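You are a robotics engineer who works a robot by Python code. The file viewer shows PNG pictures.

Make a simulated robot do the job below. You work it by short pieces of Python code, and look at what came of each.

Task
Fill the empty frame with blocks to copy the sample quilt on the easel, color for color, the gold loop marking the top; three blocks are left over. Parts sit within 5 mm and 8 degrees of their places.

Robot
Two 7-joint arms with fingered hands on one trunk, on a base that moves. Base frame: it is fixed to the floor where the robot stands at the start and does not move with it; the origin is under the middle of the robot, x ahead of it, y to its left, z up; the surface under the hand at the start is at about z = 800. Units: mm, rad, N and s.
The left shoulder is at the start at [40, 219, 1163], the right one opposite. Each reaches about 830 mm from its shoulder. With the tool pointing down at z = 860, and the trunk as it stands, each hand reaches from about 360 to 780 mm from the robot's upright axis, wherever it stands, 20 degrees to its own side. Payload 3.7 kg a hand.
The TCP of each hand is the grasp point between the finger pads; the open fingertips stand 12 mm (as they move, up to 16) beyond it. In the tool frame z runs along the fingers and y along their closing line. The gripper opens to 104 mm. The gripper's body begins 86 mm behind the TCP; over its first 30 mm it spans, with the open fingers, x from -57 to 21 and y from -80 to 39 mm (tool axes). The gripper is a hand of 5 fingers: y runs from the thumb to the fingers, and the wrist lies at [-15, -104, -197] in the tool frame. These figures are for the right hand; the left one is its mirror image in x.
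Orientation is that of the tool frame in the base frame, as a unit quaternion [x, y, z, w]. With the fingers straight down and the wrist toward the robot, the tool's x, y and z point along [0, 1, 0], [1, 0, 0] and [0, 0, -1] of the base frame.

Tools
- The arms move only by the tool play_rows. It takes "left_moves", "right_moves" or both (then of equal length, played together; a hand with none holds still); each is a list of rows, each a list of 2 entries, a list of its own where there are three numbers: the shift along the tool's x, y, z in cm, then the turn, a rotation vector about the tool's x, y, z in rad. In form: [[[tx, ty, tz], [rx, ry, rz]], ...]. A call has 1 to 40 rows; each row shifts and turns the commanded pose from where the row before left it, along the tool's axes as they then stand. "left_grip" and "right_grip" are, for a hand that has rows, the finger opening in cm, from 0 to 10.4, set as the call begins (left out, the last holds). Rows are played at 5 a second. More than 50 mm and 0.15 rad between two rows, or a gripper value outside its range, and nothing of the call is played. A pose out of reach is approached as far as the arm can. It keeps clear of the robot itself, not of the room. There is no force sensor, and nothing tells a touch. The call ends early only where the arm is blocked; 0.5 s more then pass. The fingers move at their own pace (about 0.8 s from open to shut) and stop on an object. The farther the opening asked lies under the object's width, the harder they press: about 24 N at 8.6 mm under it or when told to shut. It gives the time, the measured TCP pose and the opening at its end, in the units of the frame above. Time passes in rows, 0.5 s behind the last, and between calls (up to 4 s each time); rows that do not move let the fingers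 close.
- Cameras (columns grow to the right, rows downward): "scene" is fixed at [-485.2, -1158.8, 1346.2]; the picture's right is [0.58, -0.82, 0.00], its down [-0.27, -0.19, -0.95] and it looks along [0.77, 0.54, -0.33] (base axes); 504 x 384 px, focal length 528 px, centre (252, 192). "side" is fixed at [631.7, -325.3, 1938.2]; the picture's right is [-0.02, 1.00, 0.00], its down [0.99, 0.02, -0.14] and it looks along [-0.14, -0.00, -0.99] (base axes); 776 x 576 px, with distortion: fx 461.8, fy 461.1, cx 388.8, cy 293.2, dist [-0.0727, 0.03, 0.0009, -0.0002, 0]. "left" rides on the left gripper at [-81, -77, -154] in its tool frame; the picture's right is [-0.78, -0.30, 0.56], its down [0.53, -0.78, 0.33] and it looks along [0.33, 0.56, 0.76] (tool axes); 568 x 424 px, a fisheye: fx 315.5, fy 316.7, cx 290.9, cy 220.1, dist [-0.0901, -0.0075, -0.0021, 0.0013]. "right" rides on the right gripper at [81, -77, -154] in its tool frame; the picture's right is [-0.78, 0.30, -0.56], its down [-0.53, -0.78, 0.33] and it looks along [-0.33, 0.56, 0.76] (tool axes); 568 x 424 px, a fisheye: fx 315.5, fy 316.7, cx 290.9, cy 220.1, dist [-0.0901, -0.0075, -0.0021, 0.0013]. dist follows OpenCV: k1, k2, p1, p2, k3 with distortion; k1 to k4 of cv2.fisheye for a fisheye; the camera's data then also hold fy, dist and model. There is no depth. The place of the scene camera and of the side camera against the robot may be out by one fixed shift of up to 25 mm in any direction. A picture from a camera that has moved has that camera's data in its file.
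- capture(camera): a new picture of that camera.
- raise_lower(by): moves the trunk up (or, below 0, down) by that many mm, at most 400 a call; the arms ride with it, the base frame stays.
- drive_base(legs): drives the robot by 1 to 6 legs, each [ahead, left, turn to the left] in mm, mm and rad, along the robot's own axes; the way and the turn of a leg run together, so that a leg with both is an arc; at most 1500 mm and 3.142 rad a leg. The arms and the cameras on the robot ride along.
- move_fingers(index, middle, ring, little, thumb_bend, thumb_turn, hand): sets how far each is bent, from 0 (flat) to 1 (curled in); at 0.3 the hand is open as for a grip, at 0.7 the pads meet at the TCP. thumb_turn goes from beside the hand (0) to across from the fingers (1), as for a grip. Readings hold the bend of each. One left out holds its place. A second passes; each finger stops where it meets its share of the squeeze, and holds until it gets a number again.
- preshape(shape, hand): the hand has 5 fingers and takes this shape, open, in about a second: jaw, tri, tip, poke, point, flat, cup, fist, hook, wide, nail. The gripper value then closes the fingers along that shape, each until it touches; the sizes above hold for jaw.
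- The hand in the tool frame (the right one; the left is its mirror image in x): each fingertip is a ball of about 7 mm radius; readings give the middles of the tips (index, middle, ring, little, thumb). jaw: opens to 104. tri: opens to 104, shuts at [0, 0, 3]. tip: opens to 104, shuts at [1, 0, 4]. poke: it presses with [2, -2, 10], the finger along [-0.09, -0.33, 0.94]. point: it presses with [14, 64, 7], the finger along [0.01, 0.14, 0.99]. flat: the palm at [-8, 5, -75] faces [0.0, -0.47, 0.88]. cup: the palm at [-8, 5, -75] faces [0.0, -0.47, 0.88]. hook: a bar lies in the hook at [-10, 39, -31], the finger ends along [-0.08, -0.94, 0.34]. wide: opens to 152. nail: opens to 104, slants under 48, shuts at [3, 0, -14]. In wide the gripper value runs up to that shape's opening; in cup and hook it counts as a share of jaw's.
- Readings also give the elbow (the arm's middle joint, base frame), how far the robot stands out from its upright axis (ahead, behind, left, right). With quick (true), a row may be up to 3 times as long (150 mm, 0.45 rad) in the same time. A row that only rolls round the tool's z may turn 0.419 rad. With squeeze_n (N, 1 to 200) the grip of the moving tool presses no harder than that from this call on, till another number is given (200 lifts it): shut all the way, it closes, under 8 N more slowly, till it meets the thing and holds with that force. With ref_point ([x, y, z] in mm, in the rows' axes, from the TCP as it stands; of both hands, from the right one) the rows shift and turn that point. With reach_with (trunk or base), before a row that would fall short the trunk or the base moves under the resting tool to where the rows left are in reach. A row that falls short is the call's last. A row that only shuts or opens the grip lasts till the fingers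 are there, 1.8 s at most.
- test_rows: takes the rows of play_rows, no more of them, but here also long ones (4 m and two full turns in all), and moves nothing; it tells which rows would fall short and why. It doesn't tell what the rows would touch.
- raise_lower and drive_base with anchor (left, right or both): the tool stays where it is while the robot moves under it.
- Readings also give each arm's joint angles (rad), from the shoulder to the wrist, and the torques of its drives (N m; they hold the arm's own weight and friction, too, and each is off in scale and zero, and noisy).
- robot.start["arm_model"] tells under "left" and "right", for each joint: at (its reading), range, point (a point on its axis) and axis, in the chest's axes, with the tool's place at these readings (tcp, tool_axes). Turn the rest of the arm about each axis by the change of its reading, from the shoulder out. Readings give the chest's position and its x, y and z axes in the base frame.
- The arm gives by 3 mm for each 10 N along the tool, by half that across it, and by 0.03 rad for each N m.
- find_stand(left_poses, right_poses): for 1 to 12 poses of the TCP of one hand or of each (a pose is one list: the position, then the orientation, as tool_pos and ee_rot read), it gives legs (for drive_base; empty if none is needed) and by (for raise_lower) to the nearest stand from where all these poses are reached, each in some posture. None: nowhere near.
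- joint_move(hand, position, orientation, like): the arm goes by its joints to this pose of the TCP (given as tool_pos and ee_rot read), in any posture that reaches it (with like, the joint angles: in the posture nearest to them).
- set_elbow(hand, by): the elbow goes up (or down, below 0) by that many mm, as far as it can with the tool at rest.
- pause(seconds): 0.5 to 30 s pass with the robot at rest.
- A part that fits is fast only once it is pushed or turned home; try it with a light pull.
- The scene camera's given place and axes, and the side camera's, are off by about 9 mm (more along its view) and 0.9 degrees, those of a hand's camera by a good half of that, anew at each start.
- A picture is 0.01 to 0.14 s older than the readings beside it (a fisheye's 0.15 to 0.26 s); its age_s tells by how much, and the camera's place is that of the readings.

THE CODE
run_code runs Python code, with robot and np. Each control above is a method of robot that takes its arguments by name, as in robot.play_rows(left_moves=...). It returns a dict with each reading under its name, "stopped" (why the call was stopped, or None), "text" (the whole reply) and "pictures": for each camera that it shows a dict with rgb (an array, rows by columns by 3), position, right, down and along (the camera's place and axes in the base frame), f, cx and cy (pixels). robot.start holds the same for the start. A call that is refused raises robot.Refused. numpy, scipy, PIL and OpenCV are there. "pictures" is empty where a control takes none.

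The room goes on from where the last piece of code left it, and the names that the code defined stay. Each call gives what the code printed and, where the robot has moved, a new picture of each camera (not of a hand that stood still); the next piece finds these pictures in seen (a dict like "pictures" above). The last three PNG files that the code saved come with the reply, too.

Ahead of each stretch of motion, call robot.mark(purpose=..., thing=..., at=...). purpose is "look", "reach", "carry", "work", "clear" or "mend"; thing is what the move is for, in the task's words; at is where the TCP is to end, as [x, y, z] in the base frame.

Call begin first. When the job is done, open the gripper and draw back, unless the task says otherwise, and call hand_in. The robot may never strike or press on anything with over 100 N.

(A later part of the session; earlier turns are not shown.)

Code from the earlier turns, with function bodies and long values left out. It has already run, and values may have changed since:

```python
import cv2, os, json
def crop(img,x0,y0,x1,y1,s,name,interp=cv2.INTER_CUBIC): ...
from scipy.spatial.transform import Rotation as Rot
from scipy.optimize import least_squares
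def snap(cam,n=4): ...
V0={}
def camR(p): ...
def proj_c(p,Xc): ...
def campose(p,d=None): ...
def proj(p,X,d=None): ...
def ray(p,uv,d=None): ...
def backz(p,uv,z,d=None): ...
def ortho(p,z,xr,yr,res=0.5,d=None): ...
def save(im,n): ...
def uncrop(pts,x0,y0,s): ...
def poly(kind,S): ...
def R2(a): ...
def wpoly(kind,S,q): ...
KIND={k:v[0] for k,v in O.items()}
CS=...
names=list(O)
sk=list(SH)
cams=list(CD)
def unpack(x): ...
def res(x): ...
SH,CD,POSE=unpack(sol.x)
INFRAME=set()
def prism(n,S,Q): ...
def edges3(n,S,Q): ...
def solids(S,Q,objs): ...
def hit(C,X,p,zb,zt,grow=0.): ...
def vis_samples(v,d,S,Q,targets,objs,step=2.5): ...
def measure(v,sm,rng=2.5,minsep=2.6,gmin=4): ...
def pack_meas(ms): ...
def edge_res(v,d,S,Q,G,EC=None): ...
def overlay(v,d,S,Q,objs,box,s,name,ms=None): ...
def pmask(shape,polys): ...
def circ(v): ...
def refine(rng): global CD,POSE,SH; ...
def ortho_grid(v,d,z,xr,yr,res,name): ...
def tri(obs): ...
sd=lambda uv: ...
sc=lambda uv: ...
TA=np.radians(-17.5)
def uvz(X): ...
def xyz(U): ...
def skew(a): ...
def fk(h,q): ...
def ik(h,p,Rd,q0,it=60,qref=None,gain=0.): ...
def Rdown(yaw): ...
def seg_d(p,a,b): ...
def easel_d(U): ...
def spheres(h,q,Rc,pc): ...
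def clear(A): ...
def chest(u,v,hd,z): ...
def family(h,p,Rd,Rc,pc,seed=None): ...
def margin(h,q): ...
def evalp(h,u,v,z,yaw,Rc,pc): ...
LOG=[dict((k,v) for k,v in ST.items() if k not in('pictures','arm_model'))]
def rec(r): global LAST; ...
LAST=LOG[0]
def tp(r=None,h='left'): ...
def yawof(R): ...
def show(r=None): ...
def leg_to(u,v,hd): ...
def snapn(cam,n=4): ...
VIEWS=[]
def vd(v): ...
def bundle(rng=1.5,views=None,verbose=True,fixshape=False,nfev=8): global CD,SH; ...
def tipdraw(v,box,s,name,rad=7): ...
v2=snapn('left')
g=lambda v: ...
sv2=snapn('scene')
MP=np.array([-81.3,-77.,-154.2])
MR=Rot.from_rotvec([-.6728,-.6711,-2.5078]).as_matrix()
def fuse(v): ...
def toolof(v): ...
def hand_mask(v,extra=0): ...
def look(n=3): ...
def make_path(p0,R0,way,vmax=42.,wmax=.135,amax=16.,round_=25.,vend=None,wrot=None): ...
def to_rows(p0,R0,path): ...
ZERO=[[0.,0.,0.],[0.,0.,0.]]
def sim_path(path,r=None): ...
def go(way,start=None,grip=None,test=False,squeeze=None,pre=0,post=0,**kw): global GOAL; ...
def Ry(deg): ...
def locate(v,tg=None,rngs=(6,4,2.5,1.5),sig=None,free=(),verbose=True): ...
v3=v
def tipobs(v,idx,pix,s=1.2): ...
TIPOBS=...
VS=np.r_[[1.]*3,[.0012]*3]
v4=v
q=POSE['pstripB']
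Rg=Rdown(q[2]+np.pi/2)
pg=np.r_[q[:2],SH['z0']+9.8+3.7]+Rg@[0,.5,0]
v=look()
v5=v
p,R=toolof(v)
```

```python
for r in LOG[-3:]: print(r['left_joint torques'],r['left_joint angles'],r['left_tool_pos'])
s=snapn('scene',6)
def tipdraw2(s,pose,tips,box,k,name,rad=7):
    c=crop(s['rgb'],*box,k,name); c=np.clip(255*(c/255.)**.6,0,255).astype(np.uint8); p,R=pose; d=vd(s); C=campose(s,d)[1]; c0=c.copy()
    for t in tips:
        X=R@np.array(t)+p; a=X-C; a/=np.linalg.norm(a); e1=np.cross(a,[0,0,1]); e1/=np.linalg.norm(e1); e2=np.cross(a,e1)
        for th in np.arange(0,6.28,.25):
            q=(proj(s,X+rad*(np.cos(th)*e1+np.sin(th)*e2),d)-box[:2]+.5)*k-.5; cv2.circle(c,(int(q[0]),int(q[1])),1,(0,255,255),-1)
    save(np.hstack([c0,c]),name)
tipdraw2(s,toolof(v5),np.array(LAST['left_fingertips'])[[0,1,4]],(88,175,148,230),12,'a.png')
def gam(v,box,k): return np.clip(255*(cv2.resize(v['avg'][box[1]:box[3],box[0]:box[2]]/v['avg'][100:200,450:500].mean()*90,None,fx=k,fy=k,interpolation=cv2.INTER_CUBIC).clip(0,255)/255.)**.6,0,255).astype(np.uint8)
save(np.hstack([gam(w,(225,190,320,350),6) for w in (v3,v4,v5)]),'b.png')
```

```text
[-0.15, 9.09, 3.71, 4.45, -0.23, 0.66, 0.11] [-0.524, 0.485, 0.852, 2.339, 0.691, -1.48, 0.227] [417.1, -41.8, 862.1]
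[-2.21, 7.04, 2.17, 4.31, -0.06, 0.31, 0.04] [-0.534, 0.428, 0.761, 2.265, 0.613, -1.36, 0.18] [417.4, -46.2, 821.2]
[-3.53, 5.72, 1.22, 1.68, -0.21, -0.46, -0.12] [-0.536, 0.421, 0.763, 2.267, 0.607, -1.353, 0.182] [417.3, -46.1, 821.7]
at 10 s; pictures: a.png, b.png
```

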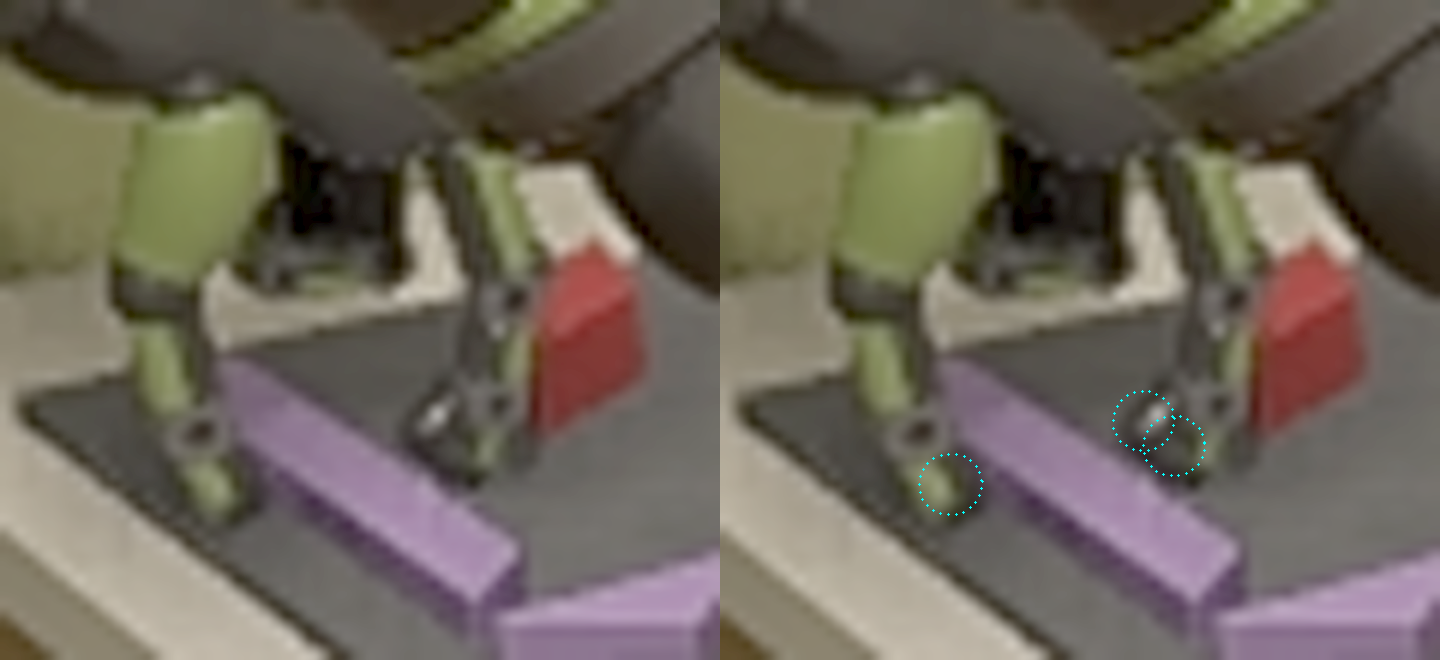

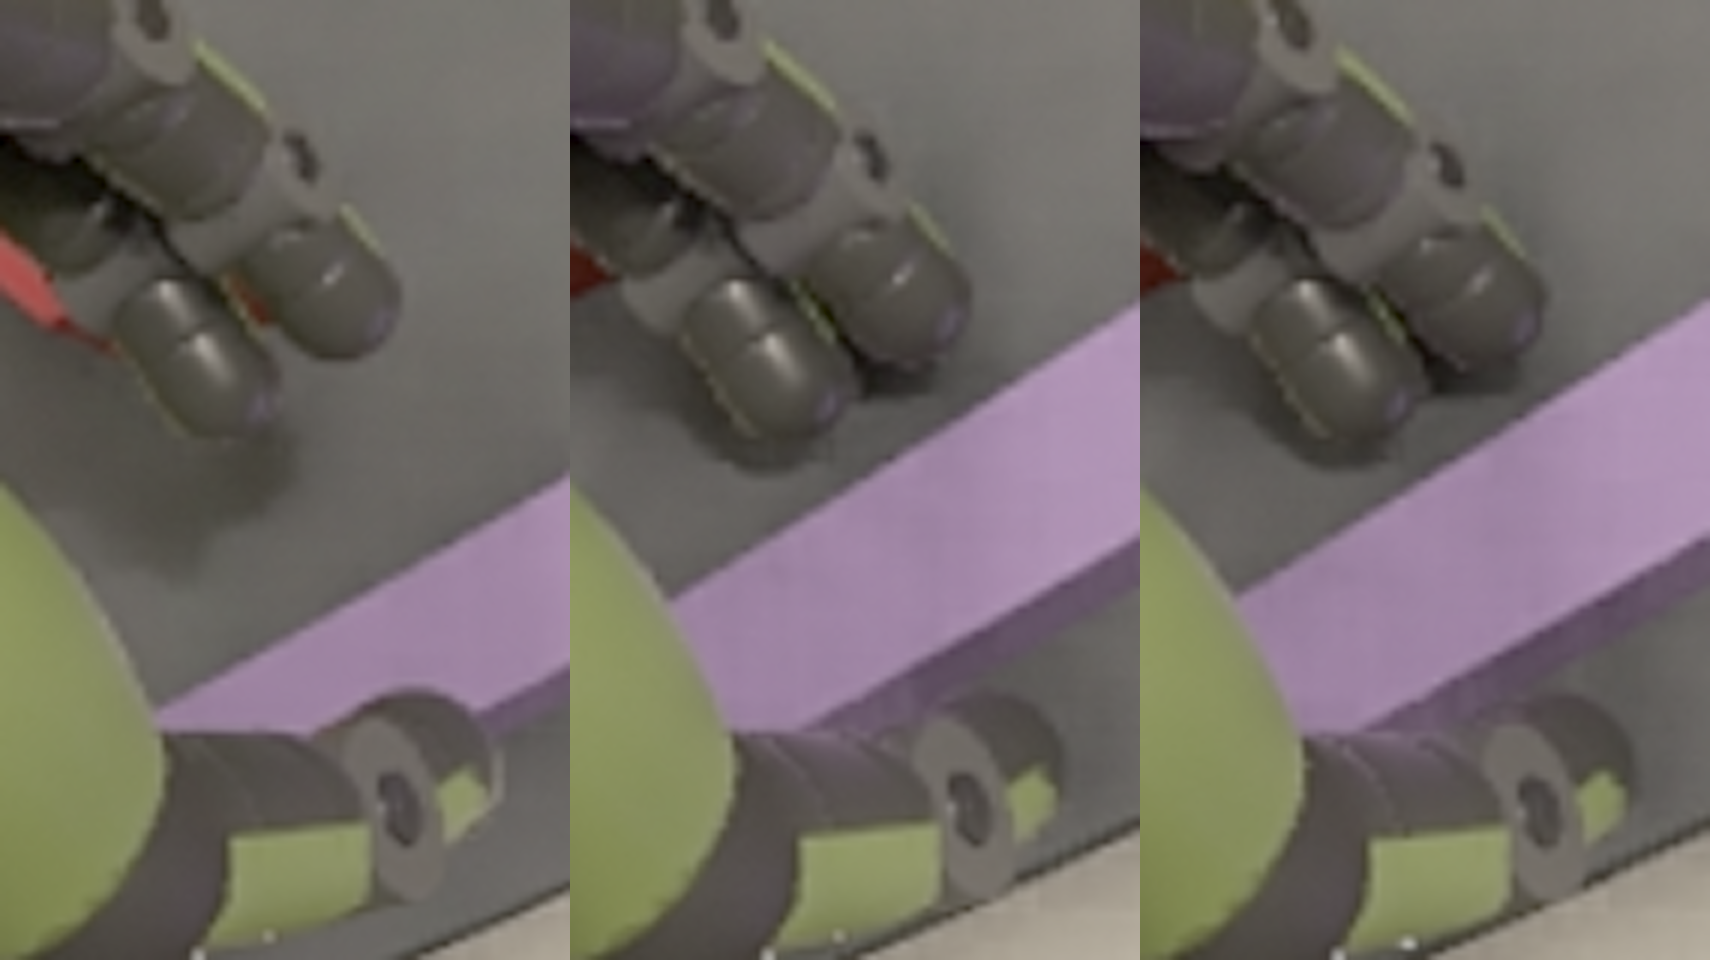

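```python
src_b='''
def bundle(rng=1.5,views=None,verbose=True,fixshape=False,nfev=8):
    global SH,CD
    views=views or VIEWS
    G=[pack_meas(measure(v,vis_samples(v,vd(v),SH,POSE,v.get('tg',v['objs']),v['objs']),rng)) for v in views]
    ob=[n for n in POSE if any(n in g for g in G)]; hv=[i for i,v in enumerate(views) if v['cam'] in('left','right')]
    ns=len(sk); o0=ns+24; v0=o0+3*len(ob)
    x1=np.r_[[SH[k] for k in sk],np.concatenate([CD[c] for c in cams]),np.concatenate([POSE[n][:3] for n in ob]),np.concatenate([views[i].get('dv',np.zeros(6)) for i in hv])]
    def un(x):
        return dict(zip(sk,x[:ns])),{c:x[ns+6*j:ns+6*j+6] for j,c in enumerate(cams)},{n:np.r_[x[o0+3*j:o0+3*j+3],POSE[n][3:]] for j,n in enumerate(ob)},{i:x[v0+6*j:v0+6*j+6] for j,i in enumerate(hv)}
    ps=np.r_[[20.]+[.001 if fixshape else 5.]*(ns-1),np.concatenate([CS[c] for c in cams]),np.tile([30,30,.3],len(ob)),np.tile(VS,len(hv))]
    pm=x1.copy(); pm[ns:o0]=0; pm[v0:]=0
    def res(x):
        S,C,Q,D=un(x); EC={n:edges3(n,S,Q) for n in ob}
        return np.concatenate([edge_res(v,C[v['cam']]+D.get(i,0),S,Q,G[i],EC)/.4 for i,v in enumerate(views)])
    def tres(x):
        S,C,Q,D=un(x); r=[(proj(v,X,C['left'])-u).ravel()/s for v,X,u,s in TIPOBS]
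        for (s_,lv,T,u,s) in XOBS:
            i=[k for k,w in enumerate(views) if w is lv]
            if i: Rc,Cc=campose(lv,D[i[0]]); R=Rc.T@MR.T; r.append((proj(s_,T@R.T+Cc-R@MP,C[s_['cam']])-u).ravel()/s)
        return np.concatenate(r)
    own=[]
    for i,g in enumerate(G):
        for n,a in g.items(): own+= [(i,ob.index(n))]*len(a[0])
    own=np.array(own); x=x1.copy()
    for it in range(nfev):
        r=res(x); J=np.zeros((len(r),len(x)))
        for k in range(o0):
            e=np.zeros(len(x)); e[k]=1e-5; J[:,k]=(res(x+e)-r)/1e-5
        for k in range(3):
            e=np.zeros(len(x)); e[o0+k:v0:3]=1e-5; J[np.arange(len(r)),o0+3*own[:,1]+k]=(res(x+e)-r)/1e-5
        for j,i in enumerate(hv):
            c=ns+6*cams.index(views[i]['cam']); m=own[:,0]==i; J[m,v0+6*j:v0+6*j+6]=J[m,c:c+6]
        w=1/(1+r**2); H=J.T@(J*w[:,None])+np.diag(1/ps**2); g=J.T@(w*r)+(x-pm)/ps**2
        rt=tres(x); Jt=np.zeros((len(rt),len(x)))
        for k in list(range(ns,o0))+list(range(v0,len(x))): e=np.zeros(len(x)); e[k]=1e-5; Jt[:,k]=(tres(x+e)-rt)/1e-5
        H+=Jt.T@Jt; g+=Jt.T@rt
        dx=-np.linalg.solve(H,g); x=x+dx
        if np.abs(dx).max()<.01: break
    SH,CD,Q,D=un(x); POSE.update(Q)
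    for i in hv: views[i]['dv']=D[i]
    if verbose:
        r=res(x)*.4; cv=np.sqrt(np.diag(np.linalg.inv(H)))
        print({k:round(float(v),2) for k,v in SH.items()}); print(' med',[round(float(np.median(np.abs(r[own[:,0]==i]))),2) for i in range(len(views))],'left',CD['left'][:3].round(2),(CD['left'][3:]*1000).round(1),'sd z0',cv[0].round(2),'frame',POSE['frame'][:2].round(2),np.degrees(POSE['frame'][2]).round(2)); print(' tips',tres(x).round(1))
'''
exec(src_b)
def tipobs(v,T,pix,s=1.2):
    Rc,C=campose(v); R=Rc.T@MR.T; p=C-R@MP
    return (v,np.array(T,float)@R.T+p,pix,s)
TIPOBS=[tipobs(V0['left'],[[-6,59,3],[11,59,4],[28,60,0],[0,-60,2]],uncrop([(471,218),(386,283),(288,326),(718,1054)],170,160,5),1.5),
        tipobs(v2,[[-8.6,59,3],[8.8,59,4],[0,-60,2]],uncrop([(582,254),(492,322),(816,1103)],150,150,5),1.5),
        tipobs(v3,[[-8.7,25,4],[8.9,25.3,3.6],[0,-26,3.2]],uncrop([(656,445),(551,511),(728,832)],150,150,5),1.5)]
XOBS=[(sv2,v2,np.array([[-8.6,59,3],[8.8,59,4],[0,-60,2.]]),uncrop([(892,657),(865,645),(322,688)],200,120,10),.5)]
CS['left']=CS['right']=np.r_[4,4,6,.006,.006,.006]
VIEWS.append(v5)
for k in range(3): bundle(1.5,verbose=k==2)
for w in VIEWS:
    if 'dv' in w: print(w['cam'],(campose(w)[0].T@w['dv'][:3]).round(2),(w['dv'][3:]*1000).round(1))
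print([toolof(w)[0].round(2) for w in (v3,v4,v5)])
tipdraw2(s,toolof(v5),np.array(LAST['left_fingertips'])[[0,1,4]],(88,175,148,230),12,'a.png')
```

```text
{'z0': 808.54, 'sd': 45.25, 'hd': 23.43, 'ss': 45.56, 'hs': 15.23, 'st': 45.32, 'ht': 15.51, 'L': 200.39, 'w': 21.52, 'hb': 11.37, 'Fo': 227.89, 'Fi': 203.31, 'hf': 21.96, 'ff': 15.57}
 med [0.09, 0.08, 0.08, 0.12, 0.09, 0.1, 0.08, 0.09, 0.08, 0.09] left [ 6.43  0.46 -2.2 ] [-5.3 -5.2 -2.4] sd z0 0.83 frame [ 692.18 -373.74] -39.19
 tips [ 0.2 -0.6  0.6 -0.2  0.3  0.4 -0.9 -0.7  0.6 -0.1  1.2  0.2 -0.7 -0.6  0.4  0.8  0.7  0.7 -0.6  0.7  0.1  0.6  0.9 -1.2 -0.3 -0.9]
left [ 2.   -0.08 -0.73] [-0.4  0.1 -1.5]
right [ 0.34 -0.87  0.04] [-0.2 -0.2 -0.3]
left [ 1.85  1.4  -0.08] [ 0.4 -1.1  1.9]
right [-0.04  0.92  0.03] [ 0.1  0.4 -0.1]
left [-2.02 -0.55  0.27] [-1.1 -0.1  0.3]
left [-0.92 -1.85 -0.5 ] [0.9 0.9 0.1]
left [-0.51  0.13  1.34] [ 1.3 -0.7 -0.6]
left [-0.76  0.83 -0.33] [-1.3  0.9 -0. ]
[array([414.83, -42.49, 862.37]), array([416.83, -45.81, 822.94]), array([417.32, -45.5 , 821.3 ])]
at 10 s; pictures: a.png
```

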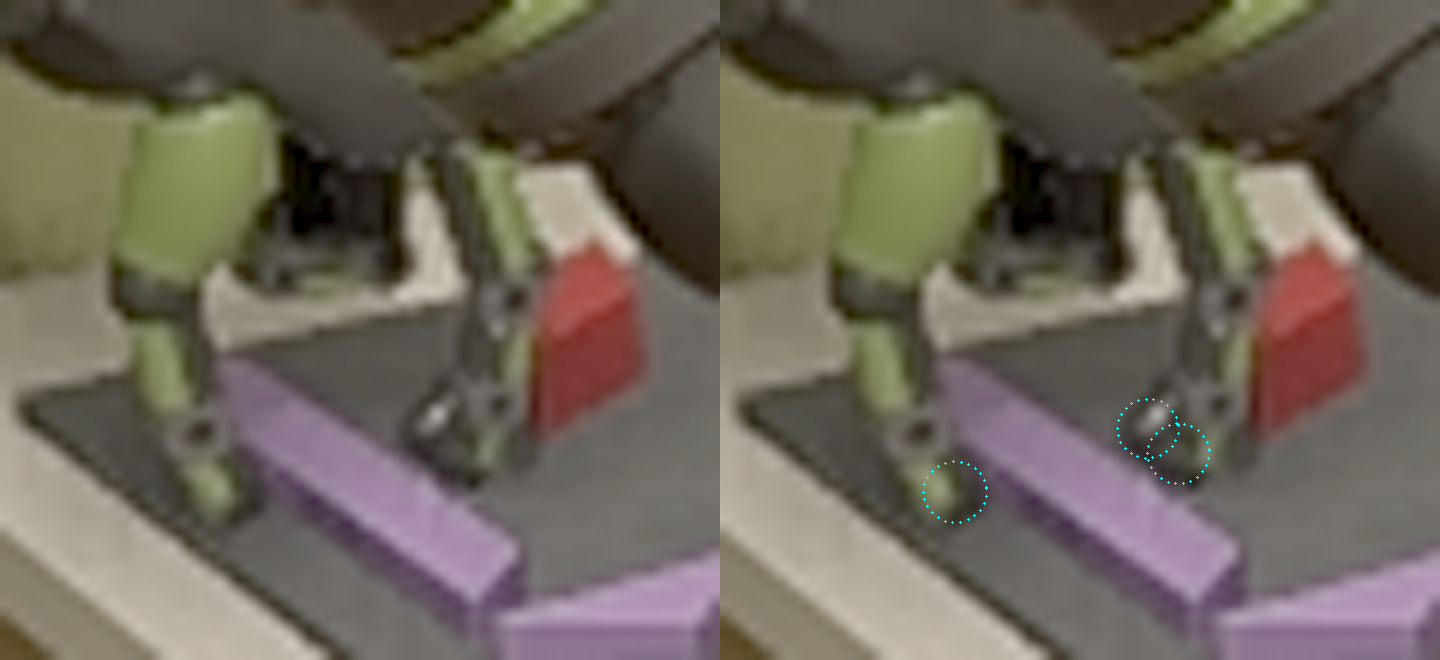

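```python
p,R=toolof(v5)
go([(p+[0,0,5.8],R)],start=(p,R),amax=8); show(); print(LAST['left_joint torques'])
v=look(); v['objs']=list(names); v['tg']=v3['tg']; locate(v,rngs=(4,2.5,1.5)); v6=v
p,R=toolof(v); print(p,Rot.from_matrix(R@Rg.T).as_rotvec()*1000)
def grip(g,squeeze=None,n=1):
    a=dict(left_moves=[ZERO]*n,left_grip=float(g))
    if squeeze is not None: a['squeeze_n']=squeeze
    return rec(robot.play_rows(**a))
if p[2]<823.6:
    grip(0,8); show(); print(LAST['left_joint torques'])
    v=look(); v['objs']=list(names); v['tg']=v3['tg']; q0=POSE['pstripB'].copy()
    POSE['pstripB_0']=q0; KIND['pstripB_0']='B'
    for w in VIEWS:
        w['objs']=[n+'_0' if n=='pstripB' else n for n in w['objs']]
        if 'tg' in w: w['tg']=[n+'_0' if n=='pstripB' else n for n in w['tg']]
    locate(v,rngs=(4,2.5,1.5),free=['pstripB']); v7=v
    print(toolof(v)[0],POSE['pstripB']-q0)
    overlay(v,vd(v),SH,POSE,names,(130,100,500,400),4,'a.png')
```

```text
t 10.4 stopped None | tcp [416.1 -44.1 822. ] uvz [410.1  83.1 822. ] yaw 0.51 tilt [ 0.07 -0.09] w 36.7
  q [-0.54  0.43  0.77  2.27  0.61 -1.36  0.18] elbow [ 40. 139. 914.] base [ -29. -230.] -25.0 chest z 1163.8 {'far': 506, 'left': 123, 'easel': 477, 'table': 149}
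  tips [[-7.3, 25.9, 4.4], [9.1, 25.5, 3.3], [24.5, -5.8, -57.0], [35.4, -8.1, -62.5], [0.2, -25.1, 3.4]] [0.56, 0.57, 0.95, 0.96, 0.57, 1.0]
[-1.09, 7.27, 3.6, 4.77, -0.15, 0.76, 0.07]
 dv [-0.55 -0.59 -0.07] [-1.7 -0.7 -0.8] {'pstripB': (102, 0.09), 'ptriB': (99, 0.06), 'yellowA': (118, 0.11), 'yellowB': (75, 0.07), 'wstripB': (104, 0.06), 'frame': (47, 0.19), 'redB': (63, 0.06), 'creamB': (32, 0.13), 'tealB': (27, 0.07), 'pinkB': (20, 0.08), 'wtriA': (17, 0.07)}
[416.969 -44.534 821.855] [2.663 2.144 2.858]
t 11.7 stopped None | tcp [416.3 -44.3 822.3] uvz [410.4  82.9 822.3] yaw 0.51 tilt [0. 0.] w 17.7
  q [-0.54  0.43  0.77  2.27  0.61 -1.36  0.18] elbow [ 40. 139. 914.] base [ -29. -230.] -25.0 chest z 1163.8 {'far': 506, 'left': 123, 'easel': 477, 'table': 149}
  tips [[-8.5, 14.5, 3.9], [8.6, 14.4, 3.9], [24.5, -5.8, -57.0], [35.4, -8.1, -62.5], [0.3, -19.1, 3.5]] [0.64, 0.64, 0.95, 0.96, 0.62, 1.0]
[-1.46, 8.04, 3.86, 4.35, -0.09, 0.75, 0.0]
 dv [-0.37  0.04  0.04] [-0.6 -0.3 -0.9] {'pstripB': (93, 0.08), 'ptriB': (99, 0.06), 'yellowA': (118, 0.11), 'yellowB': (76, 0.09), 'wstripB': (103, 0.08), 'frame': (47, 0.25), 'redB': (63, 0.08), 'creamB': (32, 0.11), 'tealB': (27, 0.07), 'pinkB': (21, 0.06), 'wtriA': (17, 0.07)}
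[416.768 -44.016 821.855] [ 0.213 -0.043  0.   ]
at 12 s; pictures: scene, left, side, a.png
```

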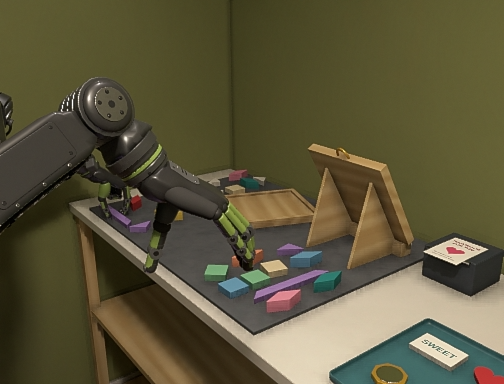

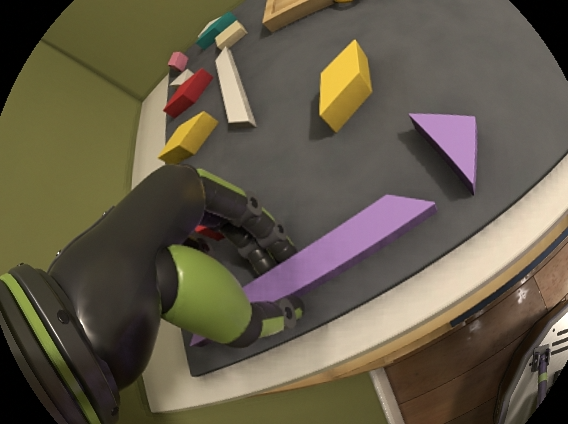

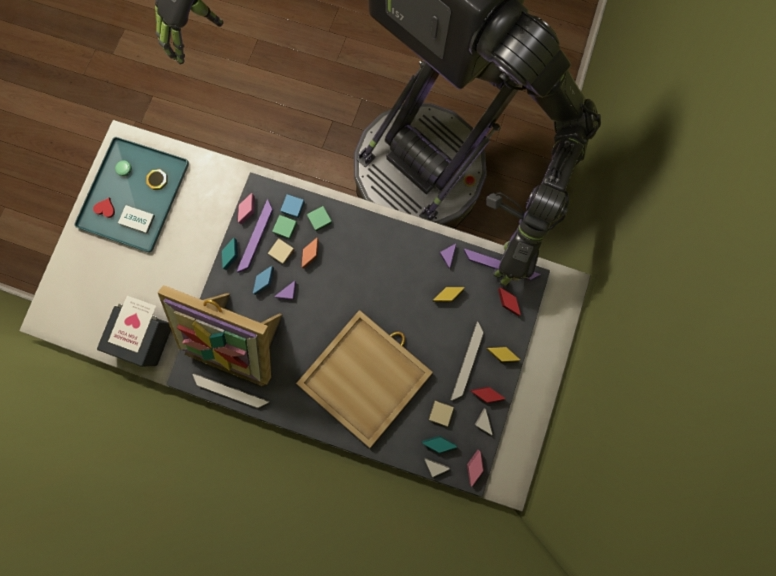

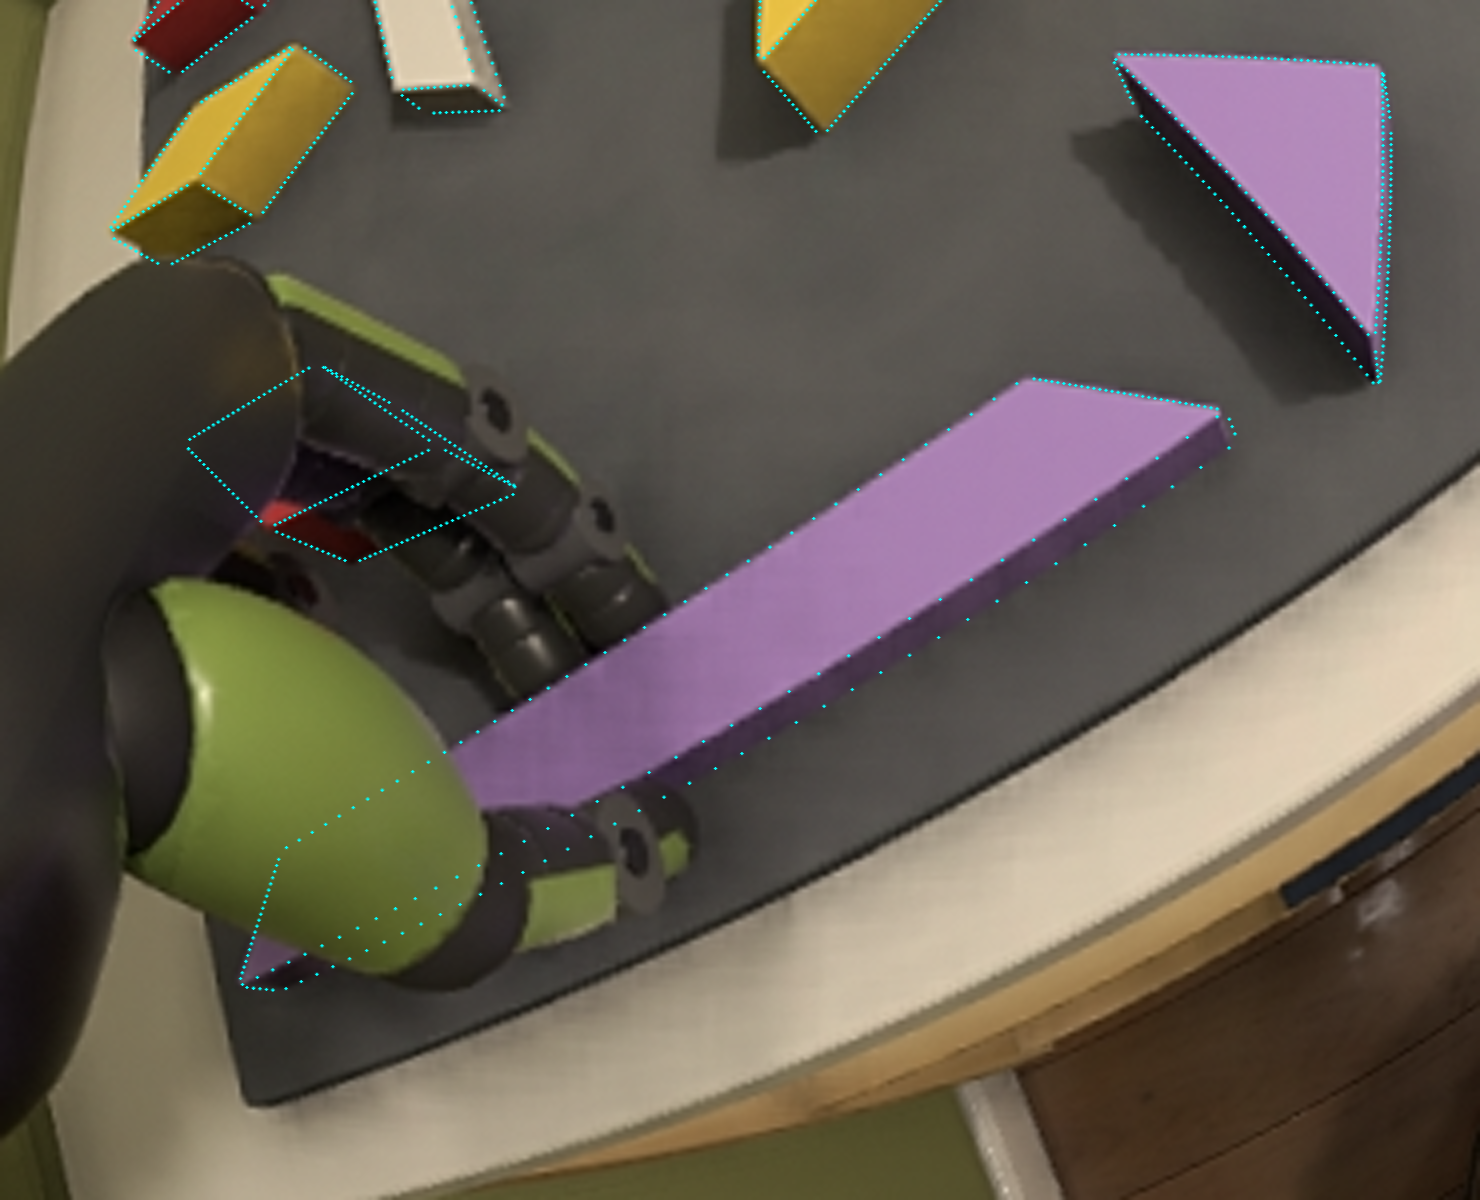

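```python
def Tof(n,S,Q):
    q=Q[n]; R=np.eye(3); R[:2,:2]=R2(q[2]); z=S['z0']+(S['ff'] if n in INFRAME else 0)
    if len(q)>3: z=q[3]
    if len(q)>4: R=Rot.from_rotvec([q[4],q[5],0]).as_matrix()@R
    return R,np.array([q[0],q[1],z])
def qof(R,t):
    z=R[:,2]; ax=np.cross([0,0,1],z); s=np.linalg.norm(ax); rv=ax/max(s,1e-12)*np.arctan2(s,z[2]); Rz=Rot.from_rotvec(-rv).as_matrix()@R
    return np.array([t[0],t[1],np.arctan2(Rz[1,0],Rz[0,0]),t[2],rv[0],rv[1]])
def edges3(n,S,Q):
    p,h=poly(KIND[n],S); m=len(p); T=np.c_[p,np.full(m,h)]; B=np.c_[p,np.zeros(m)]
    A=[T,B,B]; Z=[np.roll(T,-1,0),np.roll(B,-1,0),T]
    if KIND[n]=='F':
        a=S['Fi']/2; q=np.array([[a,a],[-a,a],[-a,-a],[a,-a]])
        for z in(h,S['ff']): W=np.c_[q,np.full(4,z)]; A.append(W); Z.append(np.roll(W,-1,0))
    R,t=Tof(n,S,Q); return np.stack([np.concatenate(A),np.concatenate(Z)],1)@R.T+t
def solids(S,Q,objs):
    out=[]
    for n in objs:
        p,h=poly(KIND[n],S); T=Tof(n,S,Q)
        if KIND[n]=='F':
            out.append((n,(p,T),0,S['ff'])); a=S['Fo']/2; b=S['Fi']/2
            for k in range(4): out.append((n,(np.array([[a,a],[b,a],[b,-a],[a,-a]])@R2(k*np.pi/2).T,T),0,h))
        else: out.append((n,(p,T),0,h))
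    return out
_hit=hit if '_hit' not in globals() else _hit
def hit(C,X,pT,zb,zt,grow=0.):
    p,(R,t)=pT; return _hit(R.T@(C-t),(X-t)@R,p,zb,zt,grow)
def inhand(v,n):
    p,R=toolof(v); Ro,t=Tof(n,SH,POSE); return R.T@Ro,R.T@(t-p)
def set_held(v,n,rel):
    p,R=toolof(v); POSE[n]=qof(R@rel[0],p+R@rel[1])
def fit_held(v,n,rel,rngs=(3,2,1.5),sig=(1,1,.02,.4,.01,.01)):
    set_held(v,n,rel); q0=POSE[n].copy()
    for rng in rngs:
        G=pack_meas(measure(v,vis_samples(v,vd(v),SH,POSE,[n],v['objs']),rng))
        def res(x):
            r=edge_res(v,vd(v),SH,{n:x},G)/.4; c=max(1,rng/1.5); return np.r_[np.sign(r)*c*np.sqrt(np.log1p((r/c)**2)),(x-q0)/sig]
        POSE[n]=least_squares(res,POSE[n],x_scale='jac',max_nfev=20).x
    d=POSE[n]-q0; print(' held moved xyz',d[[0,1,3]].round(2),'yaw,tilt mrad',(d[[2,4,5]]*1000).round(1),'n',len(G[n][0]),'med',np.median(np.abs(edge_res(v,vd(v),SH,POSE,G))).round(2))
    return inhand(v,n)
def q2w(qx,qy,ang):
    """quilt coords (right, up toward the loop) -> base pose"""
    f=POSE['frame']; a=f[2]+np.pi/2; return np.r_[f[:2]+R2(a)@[qx,qy],a+np.radians(ang)]
def w2q(q):
    f=POSE['frame']; a=f[2]+np.pi/2; return np.r_[R2(-a)@(q[:2]-f[:2]),(np.degrees(q[2]-a)+180)%360-180]
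def tool_for(rel,q,zb):
    Ro=np.eye(3); Ro[:2,:2]=R2(q[2]); R=Ro@rel[0].T; return np.r_[q[:2],zb]-R@rel[1],R
REL=inhand(v7,'pstripB'); print(REL[1],Rot.from_matrix(REL[0]).as_rotvec())
sb=SH['Fi']/2-.5-SH['w']/2
tq=q2w(0,sb,180); ph,Rh=tool_for(REL,tq,SH['z0']+SH['hf']+9)
p,R=toolof(v7); way=[(p+[0,0,55],R),(ph+[0,0,30],Rh),(ph,Rh)]
print(uvz(ph),np.degrees(yawof(Rh)-TA))
go(way,start=(p,R),test=True,vmax=36,round_=35,amax=10,vend=6)
robot.mark(purpose='carry',thing='purple border strip',at=[*(ph-[0,0,10]).round()])
go(way,start=(p,R),vmax=36,round_=35,amax=10,vend=6); show()
v=look(); v['objs']=list(names); set_held(v,'pstripB',REL)
v['tg']=['frame','ptriA','orange','blueD','creamA','greenB','creamB','tealB','wtriB']
overlay(v,vd(v),SH,POSE,names,(130,0,568,424),3,'a.png');
```

```text
[-1.992 -1.061 13.314] [-0.007  3.139 -0.003]
[ 690.263 -113.469  852.816] -21.41632080252599
17 rows every row is in reach (np.True_, 0.17, {'far': 218, 'left': 100, 'easel': 194, 'table': 72}, array([ 0.68,  0.61, -0.2 ,  1.26,  0.6 , -1.25,  0.04]))
t 16.2 stopped None | tcp [ 625.  -314.7  853.5] uvz [ 690.7 -112.2  853.5] yaw -21.32 tilt [0.21 0.1 ] w 16.4
  q [ 0.67  0.61 -0.17  1.28  0.6  -1.26  0.03] elbow [334.  39. 971.] base [ -29. -230.] -25.0 chest z 1162.8 {'far': 217, 'left': 223, 'easel': 197, 'table': 70}
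  tips [[-8.4, 15.2, 5.0], [9.8, 14.5, 4.2], [24.7, -4.5, -64.5], [37.1, -6.4, -70.4], [0.1, -16.9, 2.9]] [0.64, 0.65, 1.0, 1.0, 0.63, 1.0]
at 16 s; pictures: scene, left, side, a.png
```

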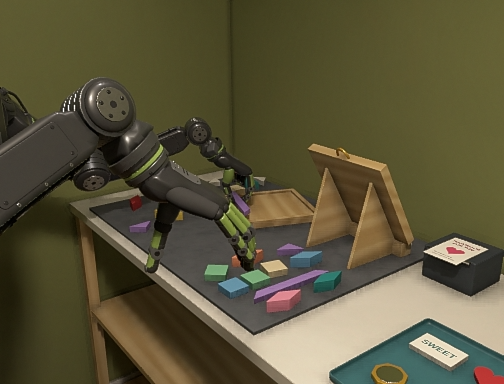

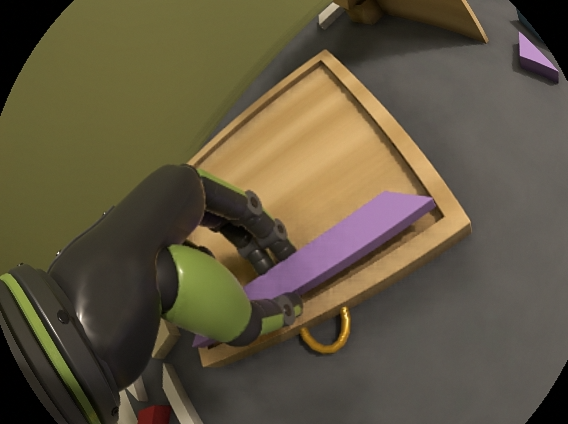

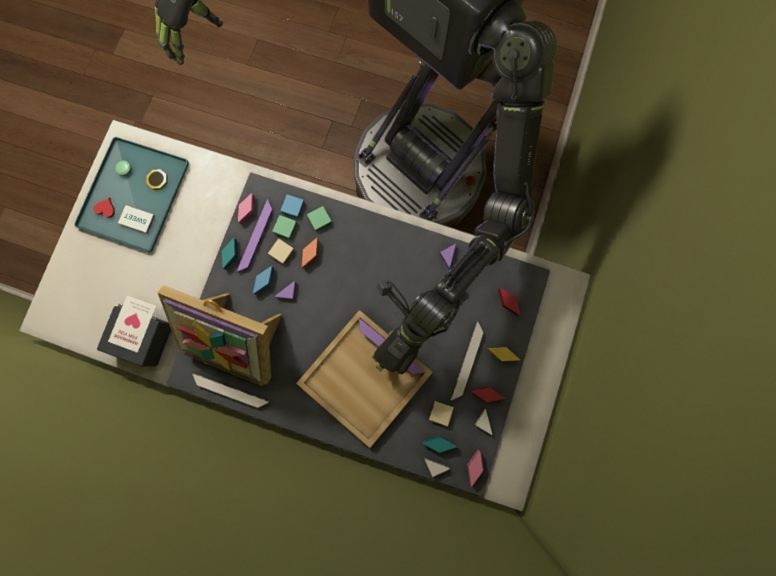

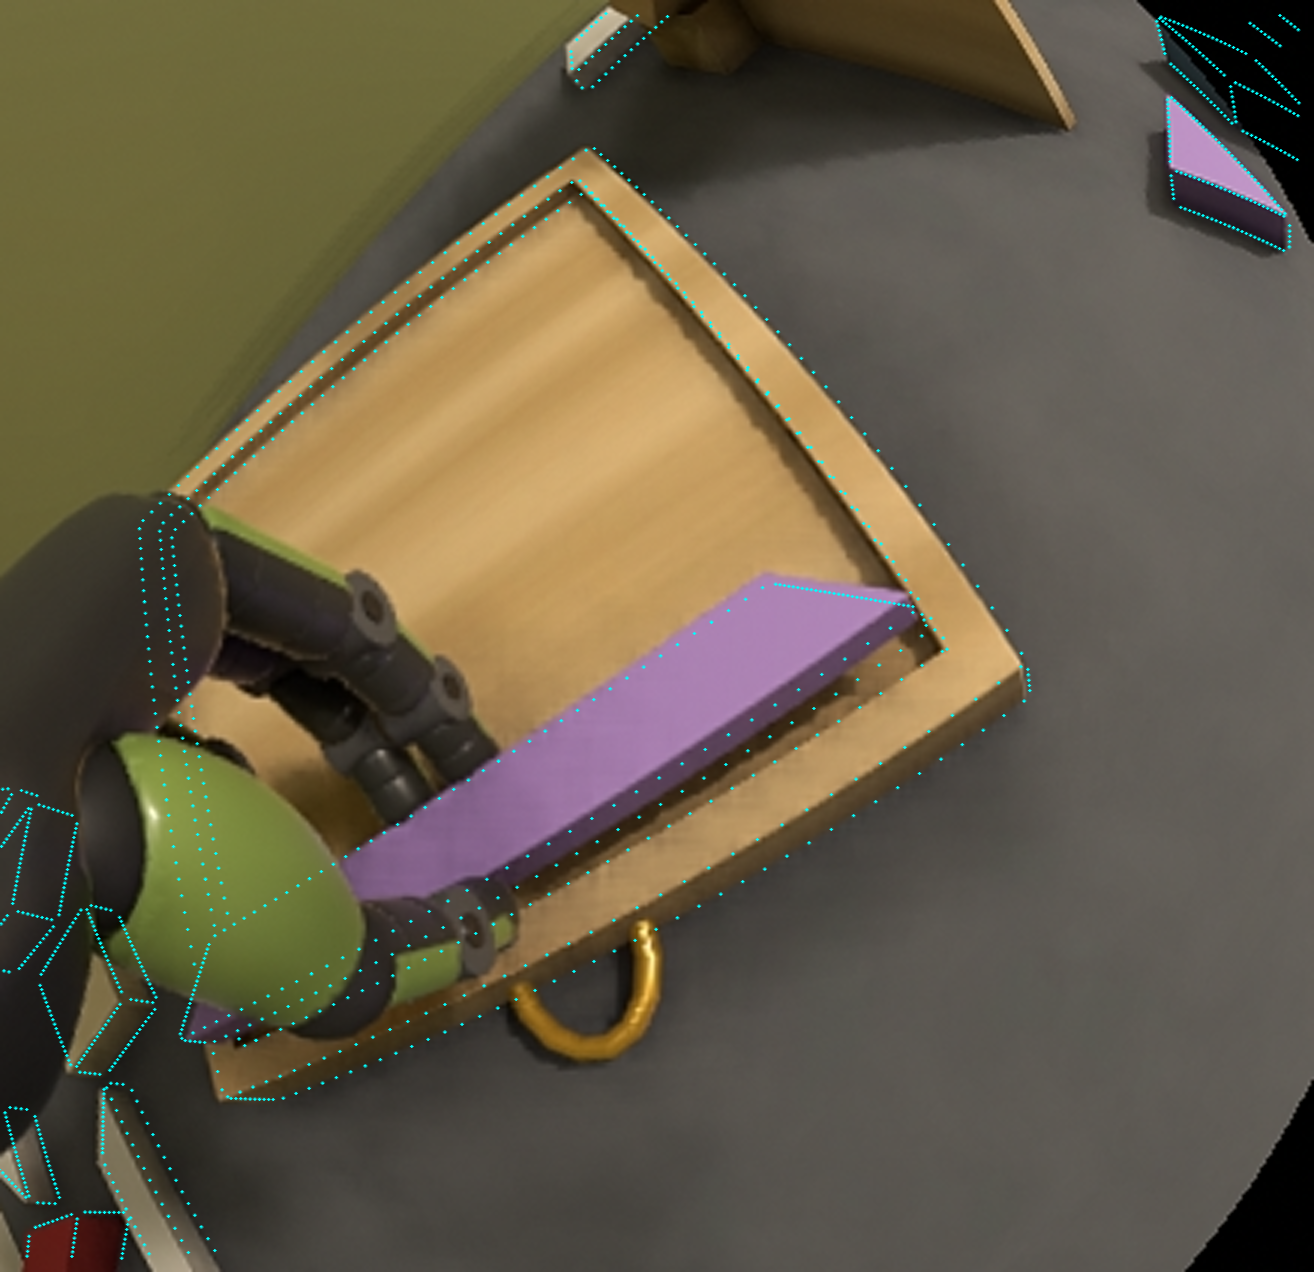

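```python
v['tg']=['frame','ptriA','wstripB','creamB','wstripA']; v['mask']|=pmask((424,568),[[(330,0),(338,8),(345,30),(500,50),(500,0)]])
locate(v,rngs=(4,2.5,1.5)); v8=v
REL2=fit_held(v,'pstripB',REL,rngs=(7,5,3,2,1.5),sig=(3,3,.05,3,.2,.2))
print(REL2[1],w2q(POSE['pstripB']),POSE['pstripB'][3]-SH['z0'],R2(-POSE['pstripB'][2])@POSE['pstripB'][4:]*57.3)
overlay(v,vd(v),SH,POSE,names,(180,160,490,380),5,'a.png'); crop(v['rgb'],330,30,490,260,6,'b.png');
```

```text
dv [ 1.86 -0.56  1.02] [-1.1  0.6 -0.6] {'frame': (265, 0.11), 'ptriA': (65, 0.14), 'wstripB': (48, 0.09), 'creamB': (18, 0.08), 'wstripA': (23, 0.21)}
 held moved xyz [ 0.48 -0.64 -0.07] yaw,tilt mrad [ 15.8 -15.2  12.8] n 94 med 0.07
[-2.189 -0.288 13.383] [  -0.223   88.7   -178.979] 31.02846008197139 [ 0.217 -0.913]
at 16 s; pictures: a.png, b.png
```

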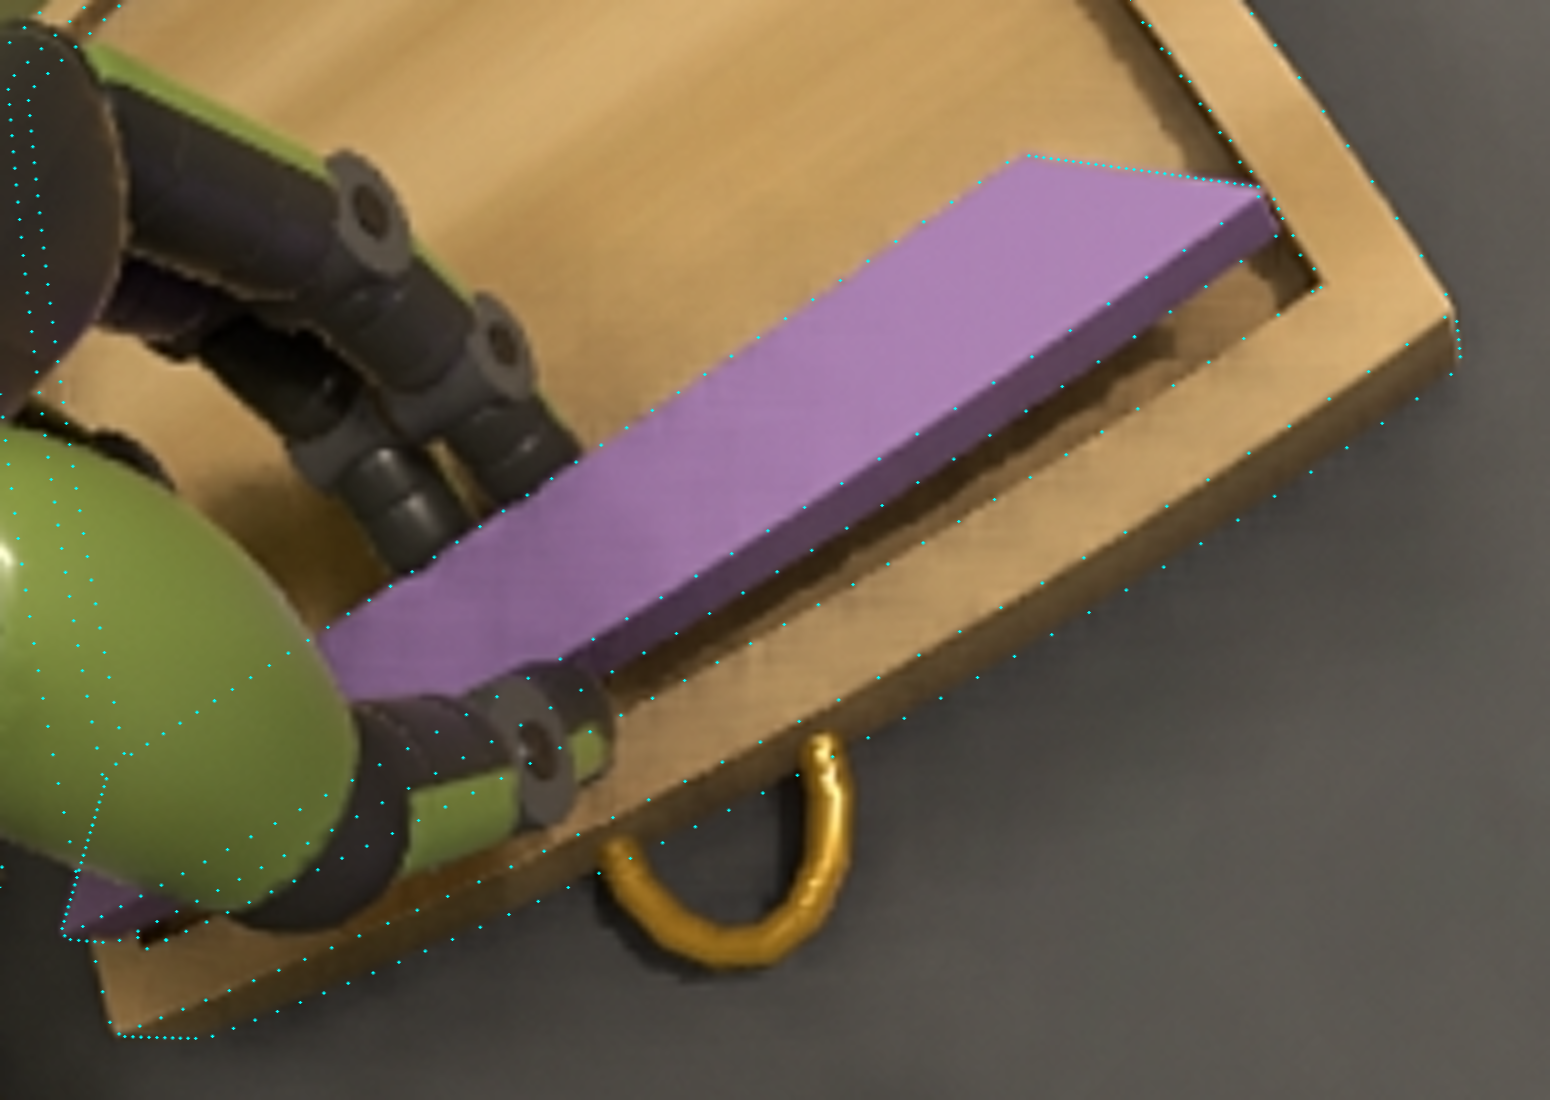

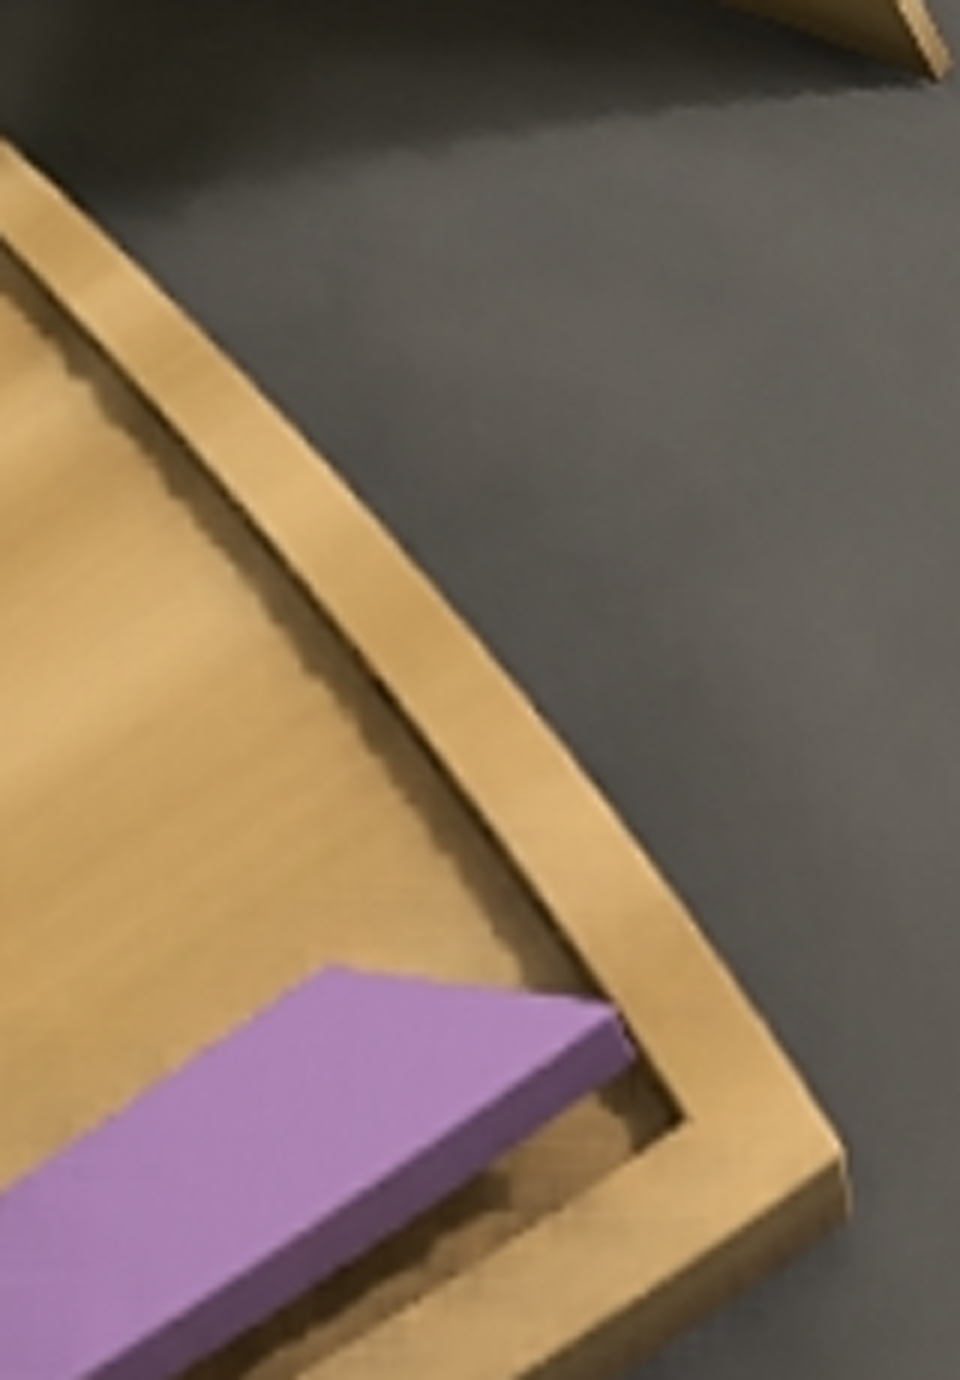

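```python
_ic=[0]
def fork(n):
    """keep the old pose of n for the stored views"""
    _ic[0]+=1; m=f'{n}@{_ic[0]}'; POSE[m]=POSE[n].copy(); KIND[m]=KIND[n]
    if n in INFRAME: INFRAME.add(m)
    for w in VIEWS:
        w['objs']=[m if a==n else a for a in w['objs']]
        if 'tg' in w: w['tg']=[m if a==n else a for a in w['tg']]
VIEWS.append(v8); fork('pstripB')
for k in range(2): bundle(1.5,verbose=k==1)
v=dict(v8); v['objs']=list(names)
REL=fit_held(v,'pstripB',REL2,sig=(3,3,.05,3,.2,.2))
def status(n):
    q=POSE[n]; print(' ',n,'quilt',w2q(q).round(2),'bottom',round(float(Tof(n,SH,POSE)[1][2]-SH['z0']),2),'tilt',None if len(q)<6 else (R2(-q[2])@q[4:]*57.3).round(2))
status('pstripB')
tq=q2w(0,SH['Fi']/2-.9-SH['w']/2,180); print(w2q(tq)); pd,Rd=tool_for(REL,tq,SH['z0']+SH['hf']+.8)
go([(pd,Rd)],start=toolof(v),amax=4); show(); print(LAST['left_joint torques'])
v=look(); v['objs']=list(names); v['tg']=['frame','ptriA','wstripB','creamB']; v['dv']=v8['dv'].copy(); set_held(v,'pstripB',REL)
locate(v,rngs=(4,2.5,1.5)); p,R=toolof(v); print('err',p-pd,Rot.from_matrix(R@Rd.T).as_rotvec()*1000)
REL=fit_held(v,'pstripB',REL,sig=(3,3,.05,3,.2,.2)); status('pstripB'); v9=v
overlay(v,vd(v),SH,POSE,names,(180,160,490,380),5,'a.png');
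```

```text
{'z0': 808.79, 'sd': 45.23, 'hd': 23.41, 'ss': 45.55, 'hs': 15.19, 'st': 45.22, 'ht': 15.55, 'L': 200.22, 'w': 21.5, 'hb': 11.4, 'Fo': 227.81, 'Fi': 203.15, 'hf': 21.81, 'ff': 15.4}
 med [0.09, 0.09, 0.08, 0.12, 0.09, 0.1, 0.08, 0.09, 0.09, 0.08, 0.09] left [ 6.44  0.44 -2.09] [-5.1 -5.1 -2.2] sd z0 0.8 frame [ 692.3  -373.35] -39.18
 tips [ 0.2 -0.6  0.6 -0.2  0.3  0.4 -0.9 -0.6  0.6 -0.1  1.2  0.2 -0.7 -0.5  0.5  0.8  0.7  0.7 -0.5  0.7  0.1  0.6  0.9 -1.2 -0.4 -0.9]
 held moved xyz [ 0.03 -0.03 -0.06] yaw,tilt mrad [ 0.8  0.  -1.7] n 94 med 0.07
  pstripB quilt [  -0.23   88.71 -178.95] bottom 31.02 tilt [ 0.25 -0.9 ]
[  -0.      89.926 -180.   ]
t 17.2 stopped None | tcp [ 625.  -314.9  845.2] uvz [ 690.8 -112.4  845.2] yaw -22.59 tilt [ 0.86 -0.49] w 16.4
  q [ 0.66  0.61 -0.18  1.27  0.61 -1.25  0.  ] elbow [330.  40. 972.] base [ -29. -230.] -25.0 chest z 1162.9 {'far': 218, 'left': 223, 'easel': 195, 'table': 69}
  tips [[-8.4, 15.2, 5.0], [9.8, 14.5, 4.2], [24.7, -4.5, -64.5], [37.1, -6.4, -70.4], [0.1, -16.9, 2.9]] [0.64, 0.65, 1.0, 1.0, 0.63, 1.0]
[12.95, 7.69, 4.23, 5.58, 0.0, 0.81, 0.05]
 dv [ 1.43 -0.12 -0.52] [-1.8  6.8 11.3] {'frame': (257, 0.11), 'ptriA': (59, 0.11), 'wstripB': (45, 0.06), 'creamB': (13, 0.09)}
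err [-0.506 -0.55   0.586] [-8.014  0.227  3.914]
 held moved xyz [-0.24  0.12  0.17] yaw,tilt mrad [-3.8 -2.2 10.3] n 93 med 0.11
  pstripB quilt [  -0.89   90.16 -179.99] bottom 23.37 tilt [-0.09 -0.84]
at 17 s; pictures: scene, left, side, a.png
```

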